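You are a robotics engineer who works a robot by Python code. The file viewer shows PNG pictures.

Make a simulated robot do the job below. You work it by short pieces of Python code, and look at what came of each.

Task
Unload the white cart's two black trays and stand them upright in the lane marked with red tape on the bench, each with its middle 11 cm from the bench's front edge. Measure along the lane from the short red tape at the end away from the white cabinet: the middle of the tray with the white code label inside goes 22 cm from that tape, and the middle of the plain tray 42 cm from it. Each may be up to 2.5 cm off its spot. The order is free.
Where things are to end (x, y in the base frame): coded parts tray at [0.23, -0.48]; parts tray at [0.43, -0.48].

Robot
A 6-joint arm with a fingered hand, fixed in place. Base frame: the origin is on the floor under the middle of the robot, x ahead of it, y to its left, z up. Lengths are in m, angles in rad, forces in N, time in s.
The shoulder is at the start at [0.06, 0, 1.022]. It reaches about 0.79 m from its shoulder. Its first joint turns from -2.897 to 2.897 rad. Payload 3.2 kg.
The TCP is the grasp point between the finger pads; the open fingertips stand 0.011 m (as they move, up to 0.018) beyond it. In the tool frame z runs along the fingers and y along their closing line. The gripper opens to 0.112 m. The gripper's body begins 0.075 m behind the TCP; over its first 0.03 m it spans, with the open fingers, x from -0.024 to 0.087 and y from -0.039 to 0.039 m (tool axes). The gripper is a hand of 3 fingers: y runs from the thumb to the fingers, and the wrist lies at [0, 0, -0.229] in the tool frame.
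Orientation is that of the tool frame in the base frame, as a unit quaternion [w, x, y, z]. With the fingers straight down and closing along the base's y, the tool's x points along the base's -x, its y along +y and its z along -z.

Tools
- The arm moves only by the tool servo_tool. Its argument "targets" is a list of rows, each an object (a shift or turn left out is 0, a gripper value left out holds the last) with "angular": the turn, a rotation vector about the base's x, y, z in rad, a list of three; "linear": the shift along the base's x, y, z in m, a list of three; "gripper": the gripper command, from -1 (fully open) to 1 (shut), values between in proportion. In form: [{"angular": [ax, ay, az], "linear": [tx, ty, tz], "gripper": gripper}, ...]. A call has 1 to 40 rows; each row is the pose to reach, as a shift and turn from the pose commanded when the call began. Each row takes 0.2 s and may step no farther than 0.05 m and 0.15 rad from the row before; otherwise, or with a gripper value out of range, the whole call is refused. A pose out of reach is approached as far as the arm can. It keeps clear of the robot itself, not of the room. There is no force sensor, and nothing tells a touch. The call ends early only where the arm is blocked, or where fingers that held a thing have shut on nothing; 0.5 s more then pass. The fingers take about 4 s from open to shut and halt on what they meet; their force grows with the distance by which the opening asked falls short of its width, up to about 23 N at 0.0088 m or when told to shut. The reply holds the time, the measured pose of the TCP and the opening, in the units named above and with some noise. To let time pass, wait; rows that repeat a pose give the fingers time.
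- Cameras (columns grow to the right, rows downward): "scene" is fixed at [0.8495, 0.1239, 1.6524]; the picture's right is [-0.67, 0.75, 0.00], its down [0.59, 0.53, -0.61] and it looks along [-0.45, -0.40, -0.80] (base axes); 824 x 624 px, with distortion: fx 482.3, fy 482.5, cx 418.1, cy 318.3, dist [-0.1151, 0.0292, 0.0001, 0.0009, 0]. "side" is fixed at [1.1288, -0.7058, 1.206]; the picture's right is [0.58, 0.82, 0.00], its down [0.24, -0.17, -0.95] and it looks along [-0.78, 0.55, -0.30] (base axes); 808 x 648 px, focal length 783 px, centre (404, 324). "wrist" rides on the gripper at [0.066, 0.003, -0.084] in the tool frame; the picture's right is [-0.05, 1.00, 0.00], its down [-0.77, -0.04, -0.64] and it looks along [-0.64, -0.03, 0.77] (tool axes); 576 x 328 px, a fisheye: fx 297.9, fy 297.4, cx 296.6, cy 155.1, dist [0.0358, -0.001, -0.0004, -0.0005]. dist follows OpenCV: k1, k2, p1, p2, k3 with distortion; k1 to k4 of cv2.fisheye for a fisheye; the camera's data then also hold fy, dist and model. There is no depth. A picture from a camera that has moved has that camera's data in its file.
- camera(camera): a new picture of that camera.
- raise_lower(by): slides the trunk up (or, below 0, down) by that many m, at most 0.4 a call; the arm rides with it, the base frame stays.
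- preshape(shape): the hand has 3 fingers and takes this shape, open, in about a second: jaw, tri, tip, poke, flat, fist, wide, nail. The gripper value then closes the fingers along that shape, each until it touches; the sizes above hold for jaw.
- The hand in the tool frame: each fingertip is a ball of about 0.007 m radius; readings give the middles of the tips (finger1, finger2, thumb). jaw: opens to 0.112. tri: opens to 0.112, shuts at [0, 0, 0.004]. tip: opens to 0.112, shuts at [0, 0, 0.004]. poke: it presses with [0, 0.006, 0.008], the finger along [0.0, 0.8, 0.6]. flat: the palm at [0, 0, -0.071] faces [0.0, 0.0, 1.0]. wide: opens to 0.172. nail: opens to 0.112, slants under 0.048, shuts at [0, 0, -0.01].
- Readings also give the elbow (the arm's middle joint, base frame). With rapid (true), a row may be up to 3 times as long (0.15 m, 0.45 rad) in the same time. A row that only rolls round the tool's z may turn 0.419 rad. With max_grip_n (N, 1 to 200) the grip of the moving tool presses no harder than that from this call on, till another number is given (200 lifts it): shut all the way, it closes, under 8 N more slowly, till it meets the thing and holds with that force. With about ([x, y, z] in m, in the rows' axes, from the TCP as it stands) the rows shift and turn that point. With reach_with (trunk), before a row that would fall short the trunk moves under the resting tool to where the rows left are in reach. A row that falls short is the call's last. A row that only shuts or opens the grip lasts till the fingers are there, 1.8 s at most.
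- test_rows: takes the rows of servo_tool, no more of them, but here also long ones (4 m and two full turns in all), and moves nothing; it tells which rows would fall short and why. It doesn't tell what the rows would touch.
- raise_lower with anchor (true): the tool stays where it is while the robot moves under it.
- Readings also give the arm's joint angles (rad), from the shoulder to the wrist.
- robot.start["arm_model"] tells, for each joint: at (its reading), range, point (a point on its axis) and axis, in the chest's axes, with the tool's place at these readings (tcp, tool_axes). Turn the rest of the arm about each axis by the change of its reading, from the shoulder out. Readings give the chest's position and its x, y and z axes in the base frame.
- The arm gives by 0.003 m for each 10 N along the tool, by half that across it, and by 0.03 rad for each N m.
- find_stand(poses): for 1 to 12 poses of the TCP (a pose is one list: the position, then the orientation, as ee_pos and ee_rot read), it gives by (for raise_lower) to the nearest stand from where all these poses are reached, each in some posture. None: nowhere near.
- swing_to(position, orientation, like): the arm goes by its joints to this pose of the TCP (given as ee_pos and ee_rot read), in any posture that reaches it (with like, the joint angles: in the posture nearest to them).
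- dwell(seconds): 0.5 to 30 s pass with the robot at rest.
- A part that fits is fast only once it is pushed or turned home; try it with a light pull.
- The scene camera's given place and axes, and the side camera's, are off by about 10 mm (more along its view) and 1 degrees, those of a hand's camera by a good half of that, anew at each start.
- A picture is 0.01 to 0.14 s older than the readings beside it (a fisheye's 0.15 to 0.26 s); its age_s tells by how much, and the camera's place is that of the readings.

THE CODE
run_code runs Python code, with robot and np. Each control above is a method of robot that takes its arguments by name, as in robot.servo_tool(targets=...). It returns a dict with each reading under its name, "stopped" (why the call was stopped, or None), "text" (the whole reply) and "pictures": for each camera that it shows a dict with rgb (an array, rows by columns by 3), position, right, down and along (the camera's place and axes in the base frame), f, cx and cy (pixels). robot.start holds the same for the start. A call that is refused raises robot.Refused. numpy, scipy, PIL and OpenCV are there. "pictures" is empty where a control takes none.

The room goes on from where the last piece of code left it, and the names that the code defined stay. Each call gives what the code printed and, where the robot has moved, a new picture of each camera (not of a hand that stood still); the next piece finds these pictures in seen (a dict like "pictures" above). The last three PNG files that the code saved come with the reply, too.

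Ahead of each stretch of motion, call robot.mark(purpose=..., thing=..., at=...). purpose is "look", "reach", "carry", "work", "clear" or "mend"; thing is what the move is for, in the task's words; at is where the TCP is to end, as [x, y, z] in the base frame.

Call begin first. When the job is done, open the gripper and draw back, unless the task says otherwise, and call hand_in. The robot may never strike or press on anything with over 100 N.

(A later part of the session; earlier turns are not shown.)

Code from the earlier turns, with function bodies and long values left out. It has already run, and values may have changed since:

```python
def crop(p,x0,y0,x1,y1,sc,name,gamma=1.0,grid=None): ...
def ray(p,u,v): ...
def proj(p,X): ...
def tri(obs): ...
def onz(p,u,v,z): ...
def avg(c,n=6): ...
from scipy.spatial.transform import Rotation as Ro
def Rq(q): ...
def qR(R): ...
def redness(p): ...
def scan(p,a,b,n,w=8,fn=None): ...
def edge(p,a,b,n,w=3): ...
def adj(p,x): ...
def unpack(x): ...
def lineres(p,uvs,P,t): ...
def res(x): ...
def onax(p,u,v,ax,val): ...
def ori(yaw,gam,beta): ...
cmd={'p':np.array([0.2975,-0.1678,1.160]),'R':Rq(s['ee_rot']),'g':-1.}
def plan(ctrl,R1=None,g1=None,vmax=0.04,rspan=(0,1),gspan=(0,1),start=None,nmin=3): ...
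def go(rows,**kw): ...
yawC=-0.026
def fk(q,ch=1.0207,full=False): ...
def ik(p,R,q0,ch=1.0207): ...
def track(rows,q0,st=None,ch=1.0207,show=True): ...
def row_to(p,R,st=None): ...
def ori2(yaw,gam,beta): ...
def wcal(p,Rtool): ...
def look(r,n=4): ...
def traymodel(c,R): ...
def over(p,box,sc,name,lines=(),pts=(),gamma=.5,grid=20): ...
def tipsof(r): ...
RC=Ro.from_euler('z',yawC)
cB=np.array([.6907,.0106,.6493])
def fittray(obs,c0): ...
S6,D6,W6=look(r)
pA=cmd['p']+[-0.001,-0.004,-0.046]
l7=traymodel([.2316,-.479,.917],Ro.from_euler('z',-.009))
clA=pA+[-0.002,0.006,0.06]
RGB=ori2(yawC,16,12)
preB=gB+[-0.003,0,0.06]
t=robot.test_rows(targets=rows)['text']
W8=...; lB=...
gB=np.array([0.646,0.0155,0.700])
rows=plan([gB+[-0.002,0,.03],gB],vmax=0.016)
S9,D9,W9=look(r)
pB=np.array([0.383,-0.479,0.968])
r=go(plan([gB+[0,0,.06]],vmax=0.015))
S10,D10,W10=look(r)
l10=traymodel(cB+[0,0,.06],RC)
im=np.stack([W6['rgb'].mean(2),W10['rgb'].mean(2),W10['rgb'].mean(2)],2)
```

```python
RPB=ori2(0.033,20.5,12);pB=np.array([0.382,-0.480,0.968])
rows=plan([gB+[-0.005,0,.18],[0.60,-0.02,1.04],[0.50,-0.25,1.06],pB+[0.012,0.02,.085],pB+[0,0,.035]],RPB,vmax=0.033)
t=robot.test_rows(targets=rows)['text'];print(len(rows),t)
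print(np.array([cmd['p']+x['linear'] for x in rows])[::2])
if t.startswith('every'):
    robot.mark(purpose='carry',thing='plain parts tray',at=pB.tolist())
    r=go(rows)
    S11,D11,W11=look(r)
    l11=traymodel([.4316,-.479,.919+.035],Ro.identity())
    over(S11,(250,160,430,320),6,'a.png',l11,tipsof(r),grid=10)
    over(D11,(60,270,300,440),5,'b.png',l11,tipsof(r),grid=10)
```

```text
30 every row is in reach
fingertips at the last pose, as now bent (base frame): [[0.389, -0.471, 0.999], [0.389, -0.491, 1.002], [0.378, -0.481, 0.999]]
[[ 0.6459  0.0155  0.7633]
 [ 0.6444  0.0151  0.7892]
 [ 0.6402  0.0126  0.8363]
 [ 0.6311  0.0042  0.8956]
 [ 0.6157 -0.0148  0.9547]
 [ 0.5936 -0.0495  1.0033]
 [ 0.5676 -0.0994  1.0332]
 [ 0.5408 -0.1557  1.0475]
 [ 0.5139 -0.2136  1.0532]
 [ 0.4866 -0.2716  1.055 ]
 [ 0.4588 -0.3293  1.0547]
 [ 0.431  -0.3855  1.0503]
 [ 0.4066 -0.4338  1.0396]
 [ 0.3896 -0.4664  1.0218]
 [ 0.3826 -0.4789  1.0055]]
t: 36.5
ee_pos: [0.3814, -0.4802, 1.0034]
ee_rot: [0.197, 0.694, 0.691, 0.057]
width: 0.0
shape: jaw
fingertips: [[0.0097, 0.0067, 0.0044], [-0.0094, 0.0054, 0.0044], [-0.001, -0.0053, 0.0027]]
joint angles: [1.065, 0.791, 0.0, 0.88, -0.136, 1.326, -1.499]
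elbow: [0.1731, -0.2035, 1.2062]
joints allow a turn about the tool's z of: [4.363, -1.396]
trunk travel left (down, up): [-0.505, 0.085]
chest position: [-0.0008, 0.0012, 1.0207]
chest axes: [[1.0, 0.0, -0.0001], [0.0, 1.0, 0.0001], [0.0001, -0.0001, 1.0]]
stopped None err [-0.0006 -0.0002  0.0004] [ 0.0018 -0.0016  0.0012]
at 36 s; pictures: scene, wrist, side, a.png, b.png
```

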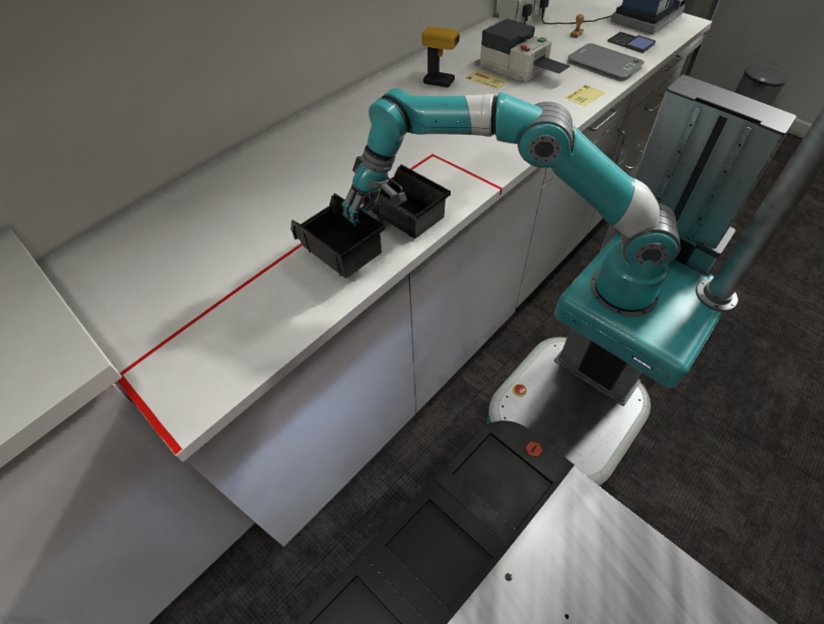

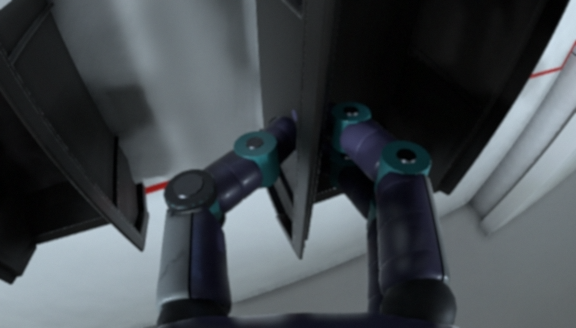

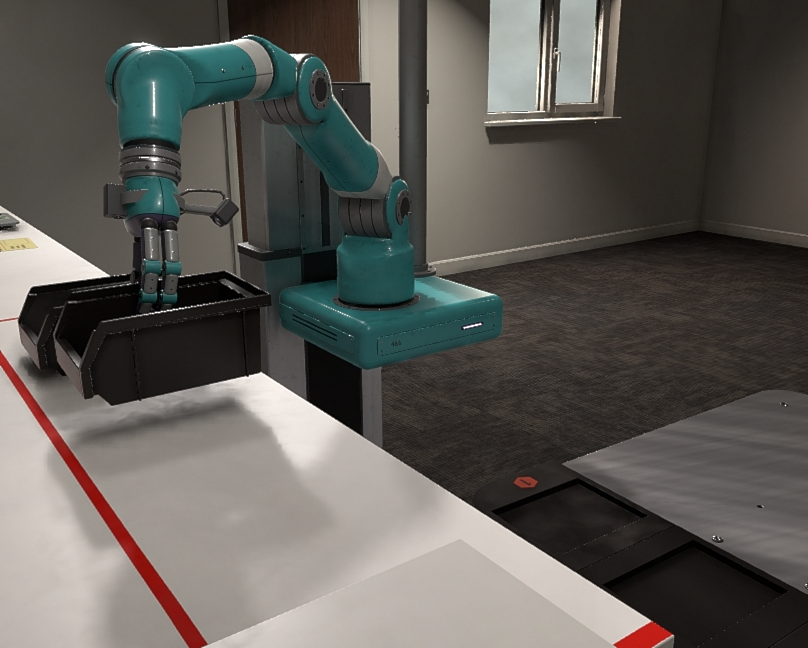

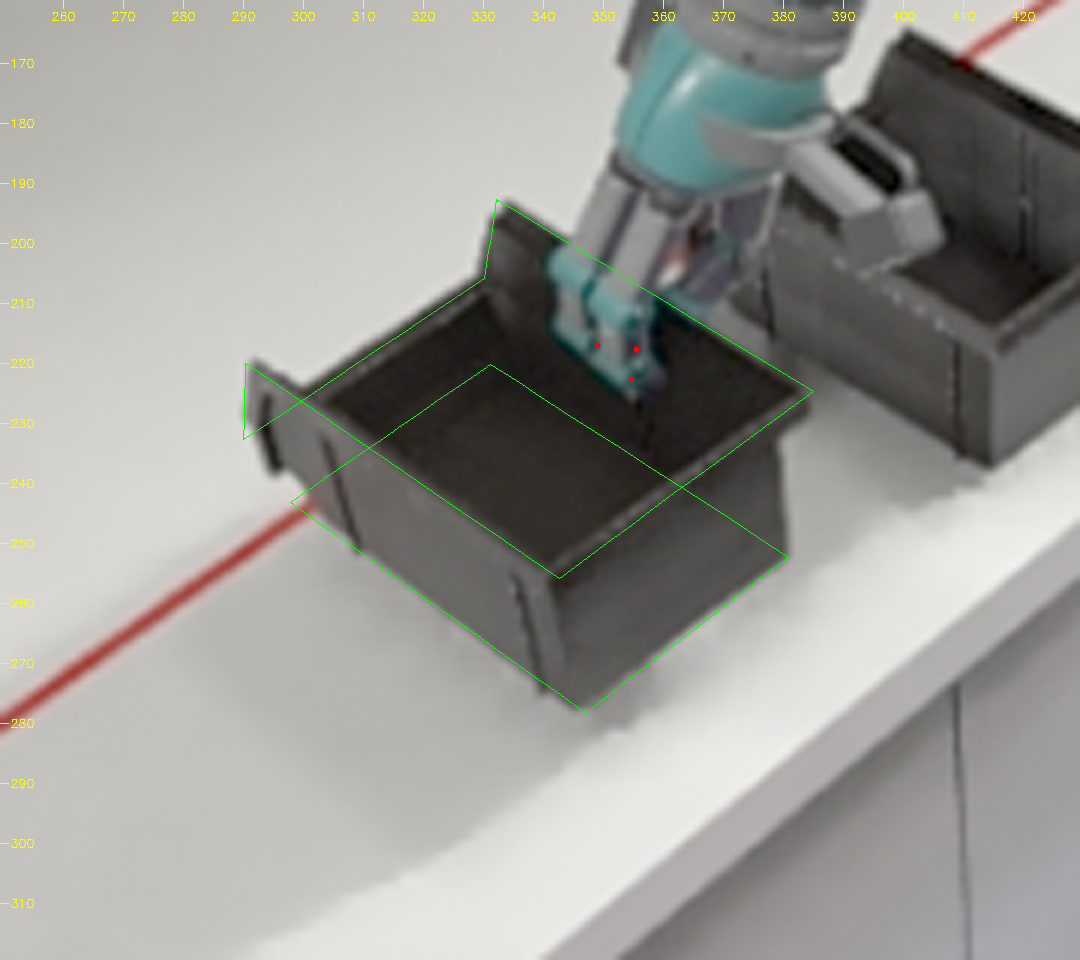

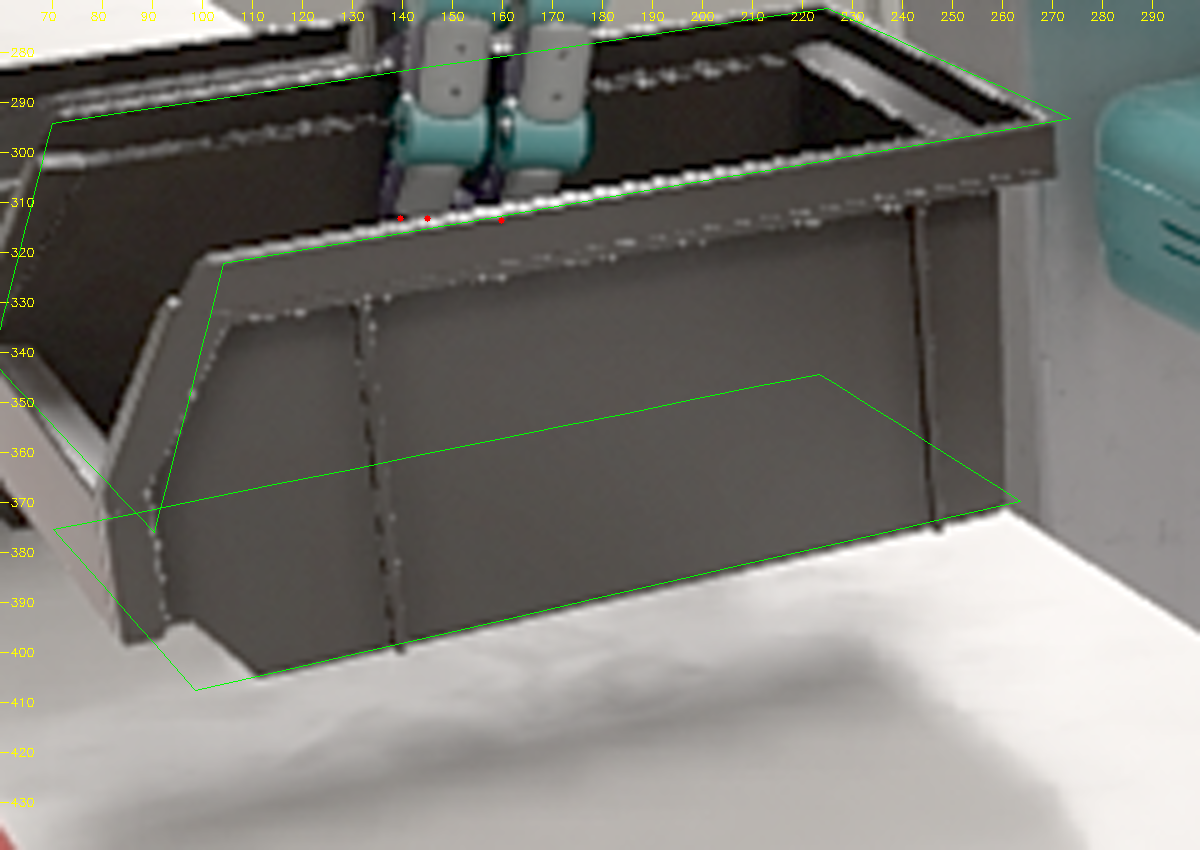

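```python
pB=cmd['p']+[0.001,0.0015,-0.036]
robot.mark(purpose='carry',thing='plain parts tray',at=pB.tolist())
r=go(plan([pB],vmax=0.009))
S12,D12,W12=look(r)
l12=traymodel([.4316,-.479,.919],Ro.identity())
over(D12,(50,290,290,460),5,'b.png',l12,tipsof(r),grid=10)
im=np.stack([W11['rgb'].mean(2),W12['rgb'].mean(2),W12['rgb'].mean(2)],2);crop({'rgb':im},150,0,576,280,3,'c.png',.5)
```

```text
t: 37.8
ee_pos: [0.3822, -0.4787, 0.9668]
ee_rot: [0.198, 0.693, 0.69, 0.057]
width: 0.0
shape: jaw
fingertips: [[0.0097, 0.0067, 0.0044], [-0.0094, 0.0054, 0.0044], [-0.001, -0.0053, 0.0027]]
joint angles: [1.061, 0.796, 0.0, 1.009, -0.063, 1.168, -1.48]
elbow: [0.1744, -0.2051, 1.2057]
joints allow a turn about the tool's z of: [4.363, -1.396]
trunk travel left (down, up): [-0.505, 0.085]
chest position: [-0.0009, 0.0012, 1.0207]
chest axes: [[1.0, 0.0, 0.0], [0.0, 1.0, 0.0], [0.0, 0.0, 1.0]]
stopped None err [-0.0008 -0.0002 -0.0002] [ 0.0001 -0.0035  0.0011]
at 38 s; pictures: scene, wrist, side, b.png, c.png
```

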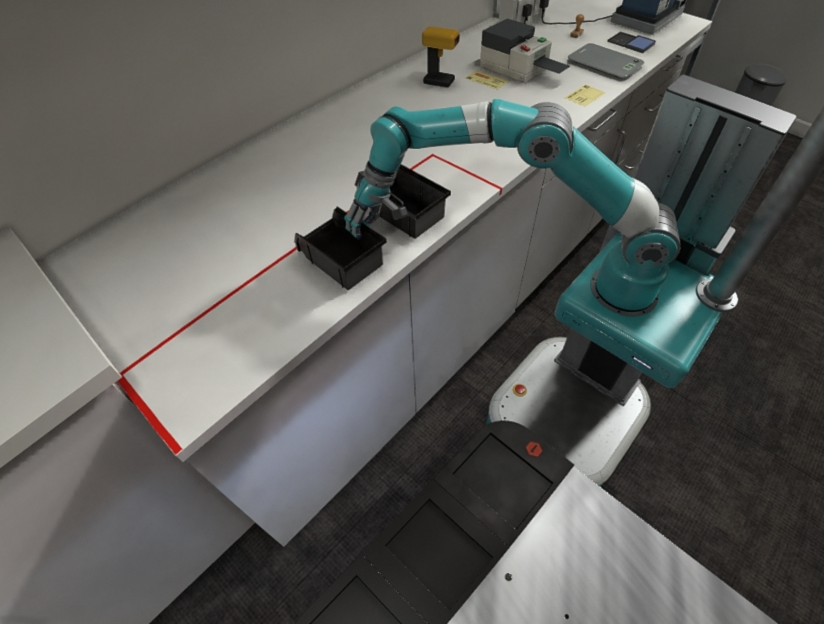

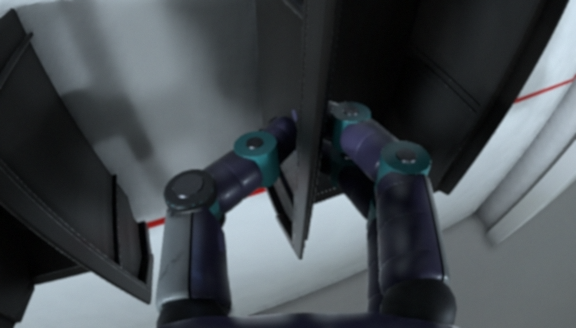

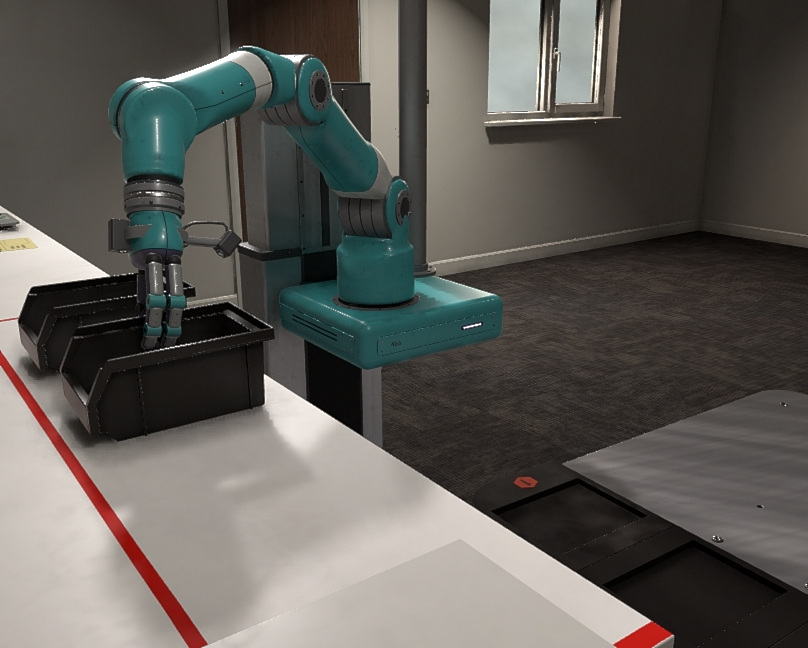

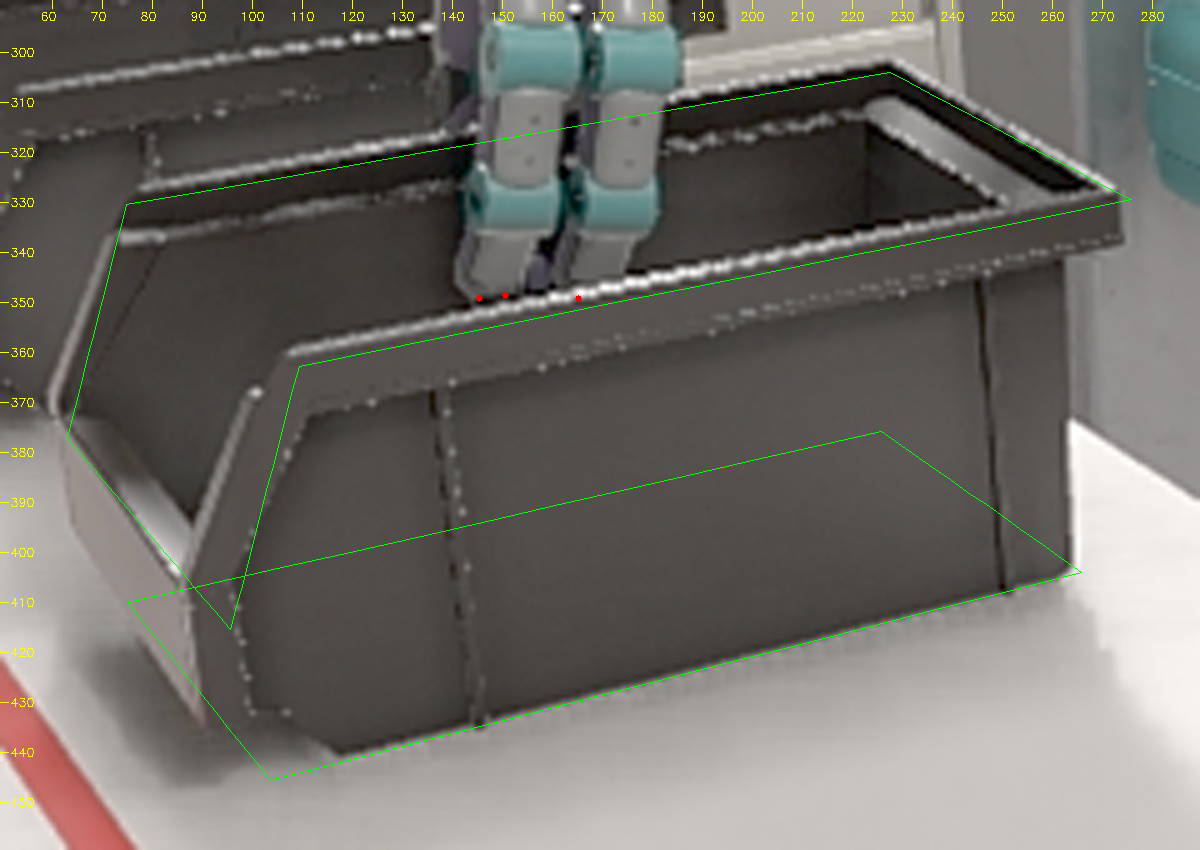

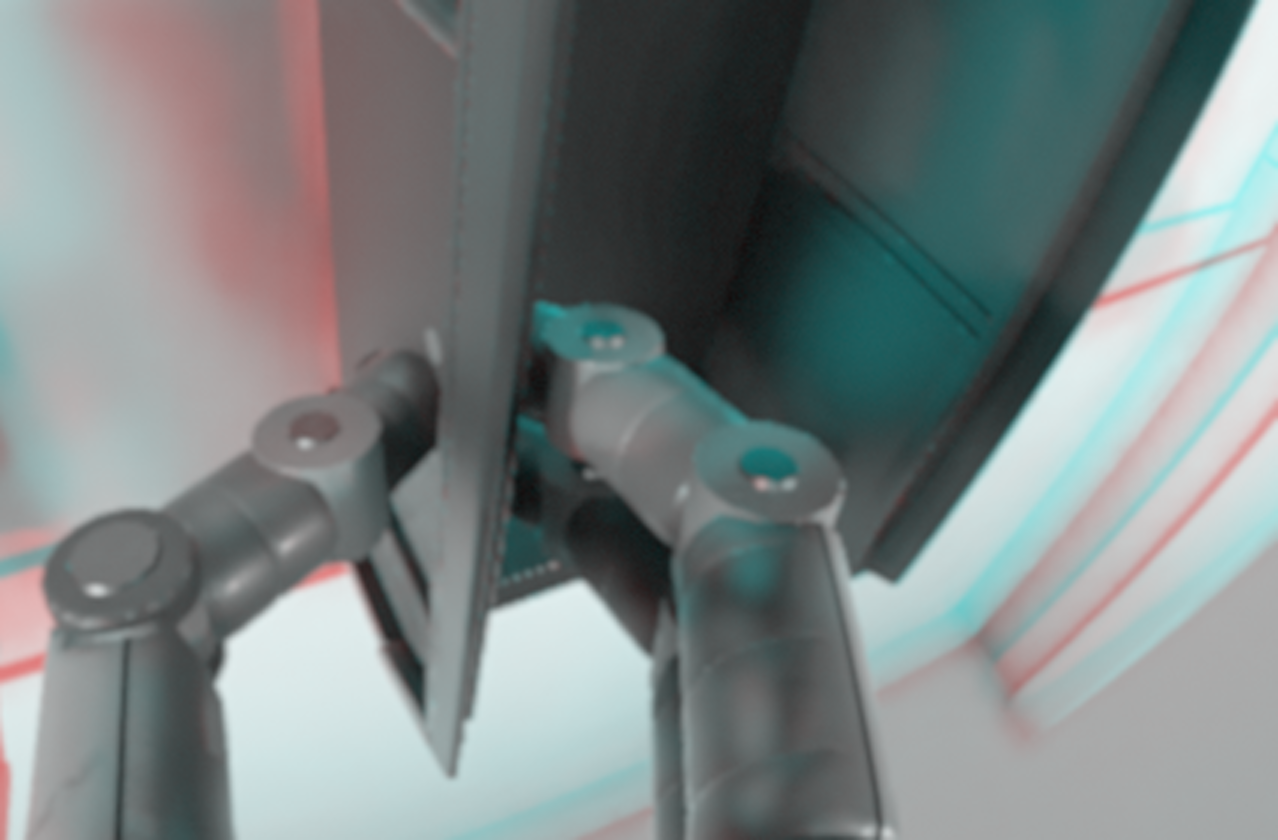

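```python
end=np.array([0.35,-0.39,1.13])
rows=[{'gripper':0.2}]+plan([pB+[-0.001,0.004,0.08],end],None,-0.6,vmax=0.028,gspan=(0.25,1),start=dict(cmd,g=0.2))
t=robot.test_rows(targets=rows)['text'];print(len(rows),t)
if t.startswith('every'):
    robot.mark(purpose='clear',thing='plain parts tray',at=end.tolist())
    r=go(rows)
    S13,D13,W13=look(r)
    lf=l12+traymodel([.2316,-.479,.919],Ro.identity())
    over(S13,(280,140,520,310),5,'a.png',lf,grid=10)
    over(D13,(0,250,300,460),4,'b.png',lf,grid=10)
```

```text
10 every row is in reach
fingertips at the last pose, as now bent (base frame): [[0.357, -0.381, 1.126], [0.357, -0.4, 1.13], [0.346, -0.391, 1.126]]
t: 41.3
ee_pos: [0.3507, -0.3895, 1.1308]
ee_rot: [0.199, 0.693, 0.691, 0.057]
width: 0.088
shape: jaw
fingertips: [[0.0098, 0.0514, 0.0043], [-0.0093, 0.0512, 0.0053], [-0.0003, -0.0521, 0.0043]]
joint angles: [1.026, 0.401, 0.0, 1.077, -0.248, 1.552, -1.497]
elbow: [0.1355, -0.1243, 1.2825]
joints allow a turn about the tool's z of: [4.363, -1.396]
trunk travel left (down, up): [-0.505, 0.085]
chest position: [-0.0009, 0.0014, 1.0207]
chest axes: [[1.0, 0.0, 0.0], [0.0, 1.0, -0.0001], [0.0, 0.0001, 1.0]]
stopped None err [0.0007 0.0005 0.0008] [-0.0014 -0.0045  0.0023]
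at 41 s; pictures: scene, wrist, side, a.png, b.png
```

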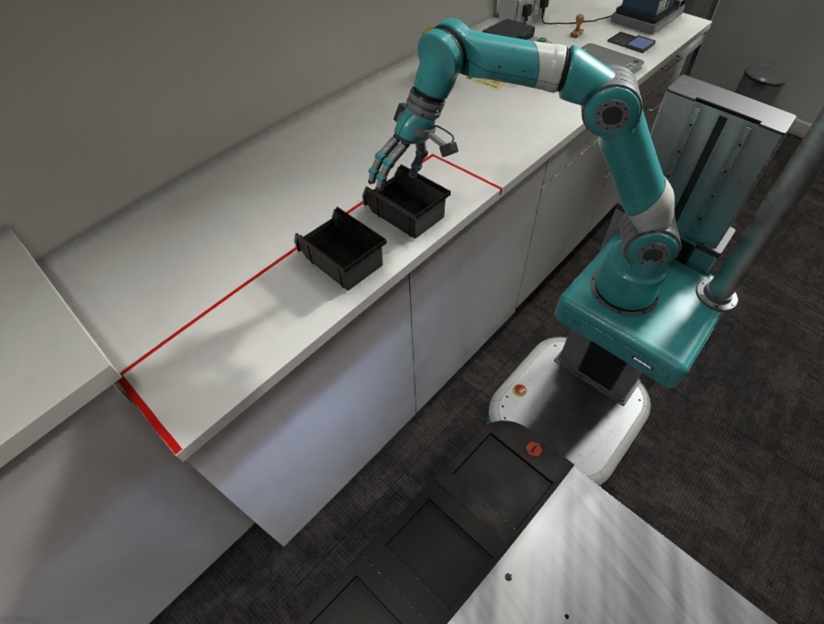

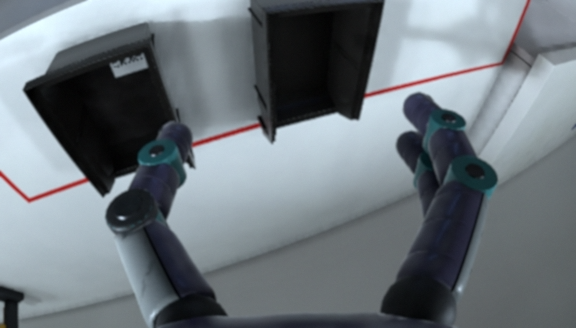

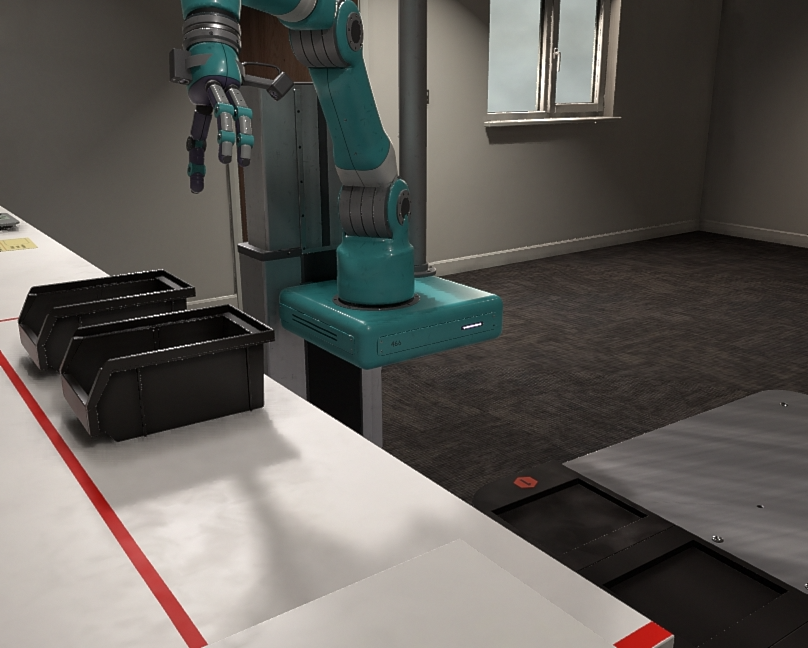

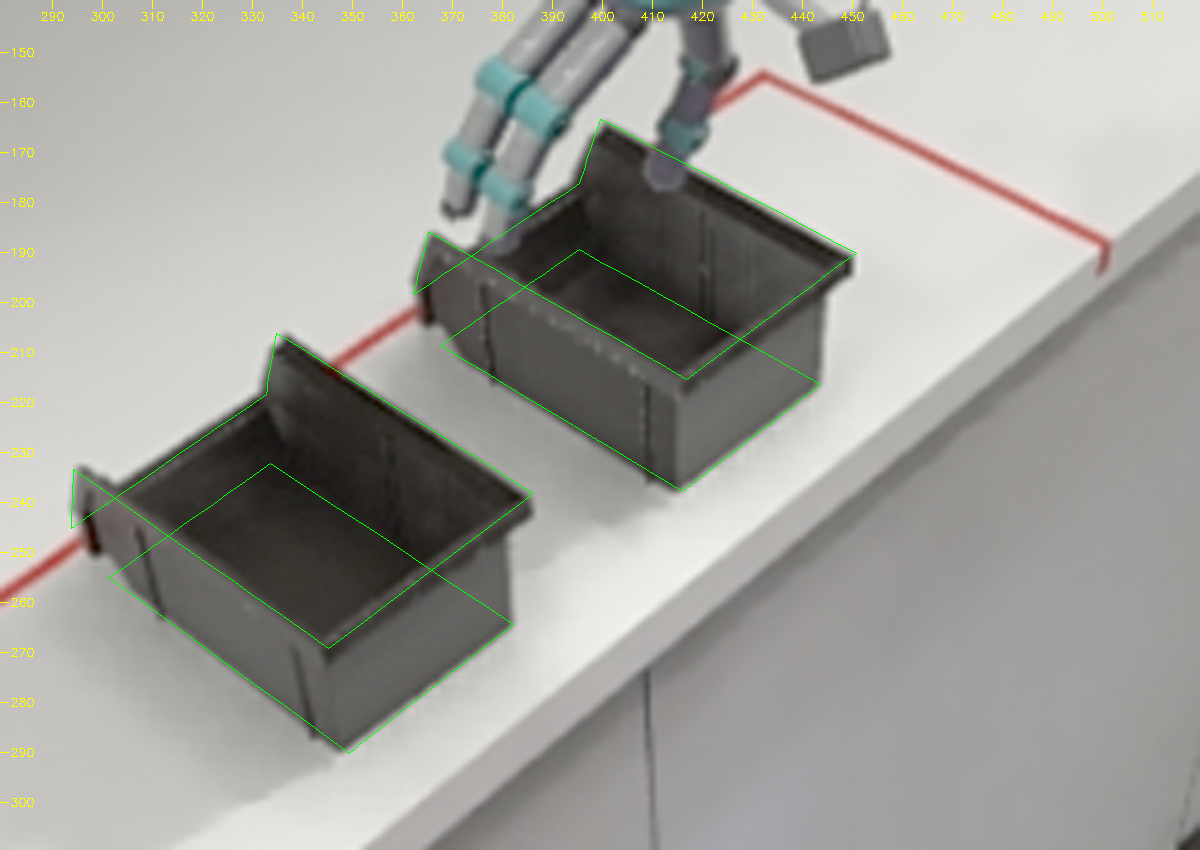

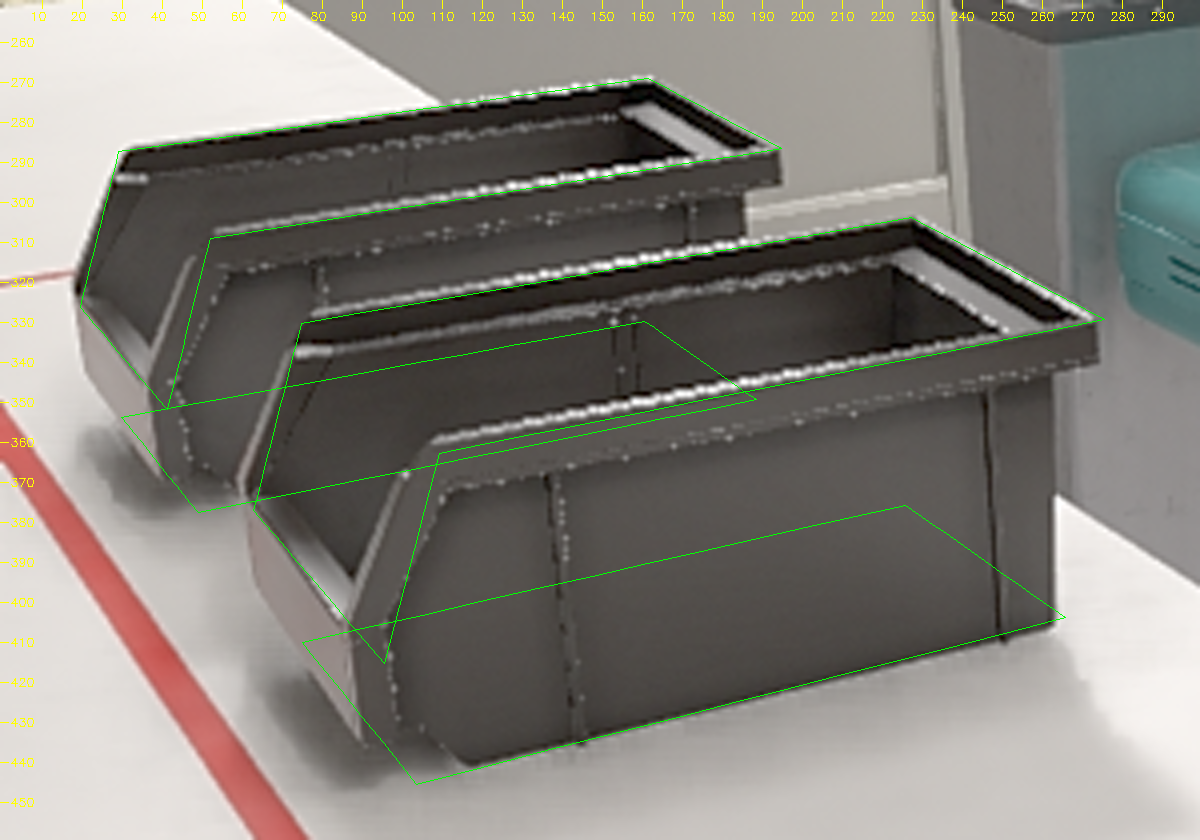

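Request:
hand_in()

```text
Handed in.
```

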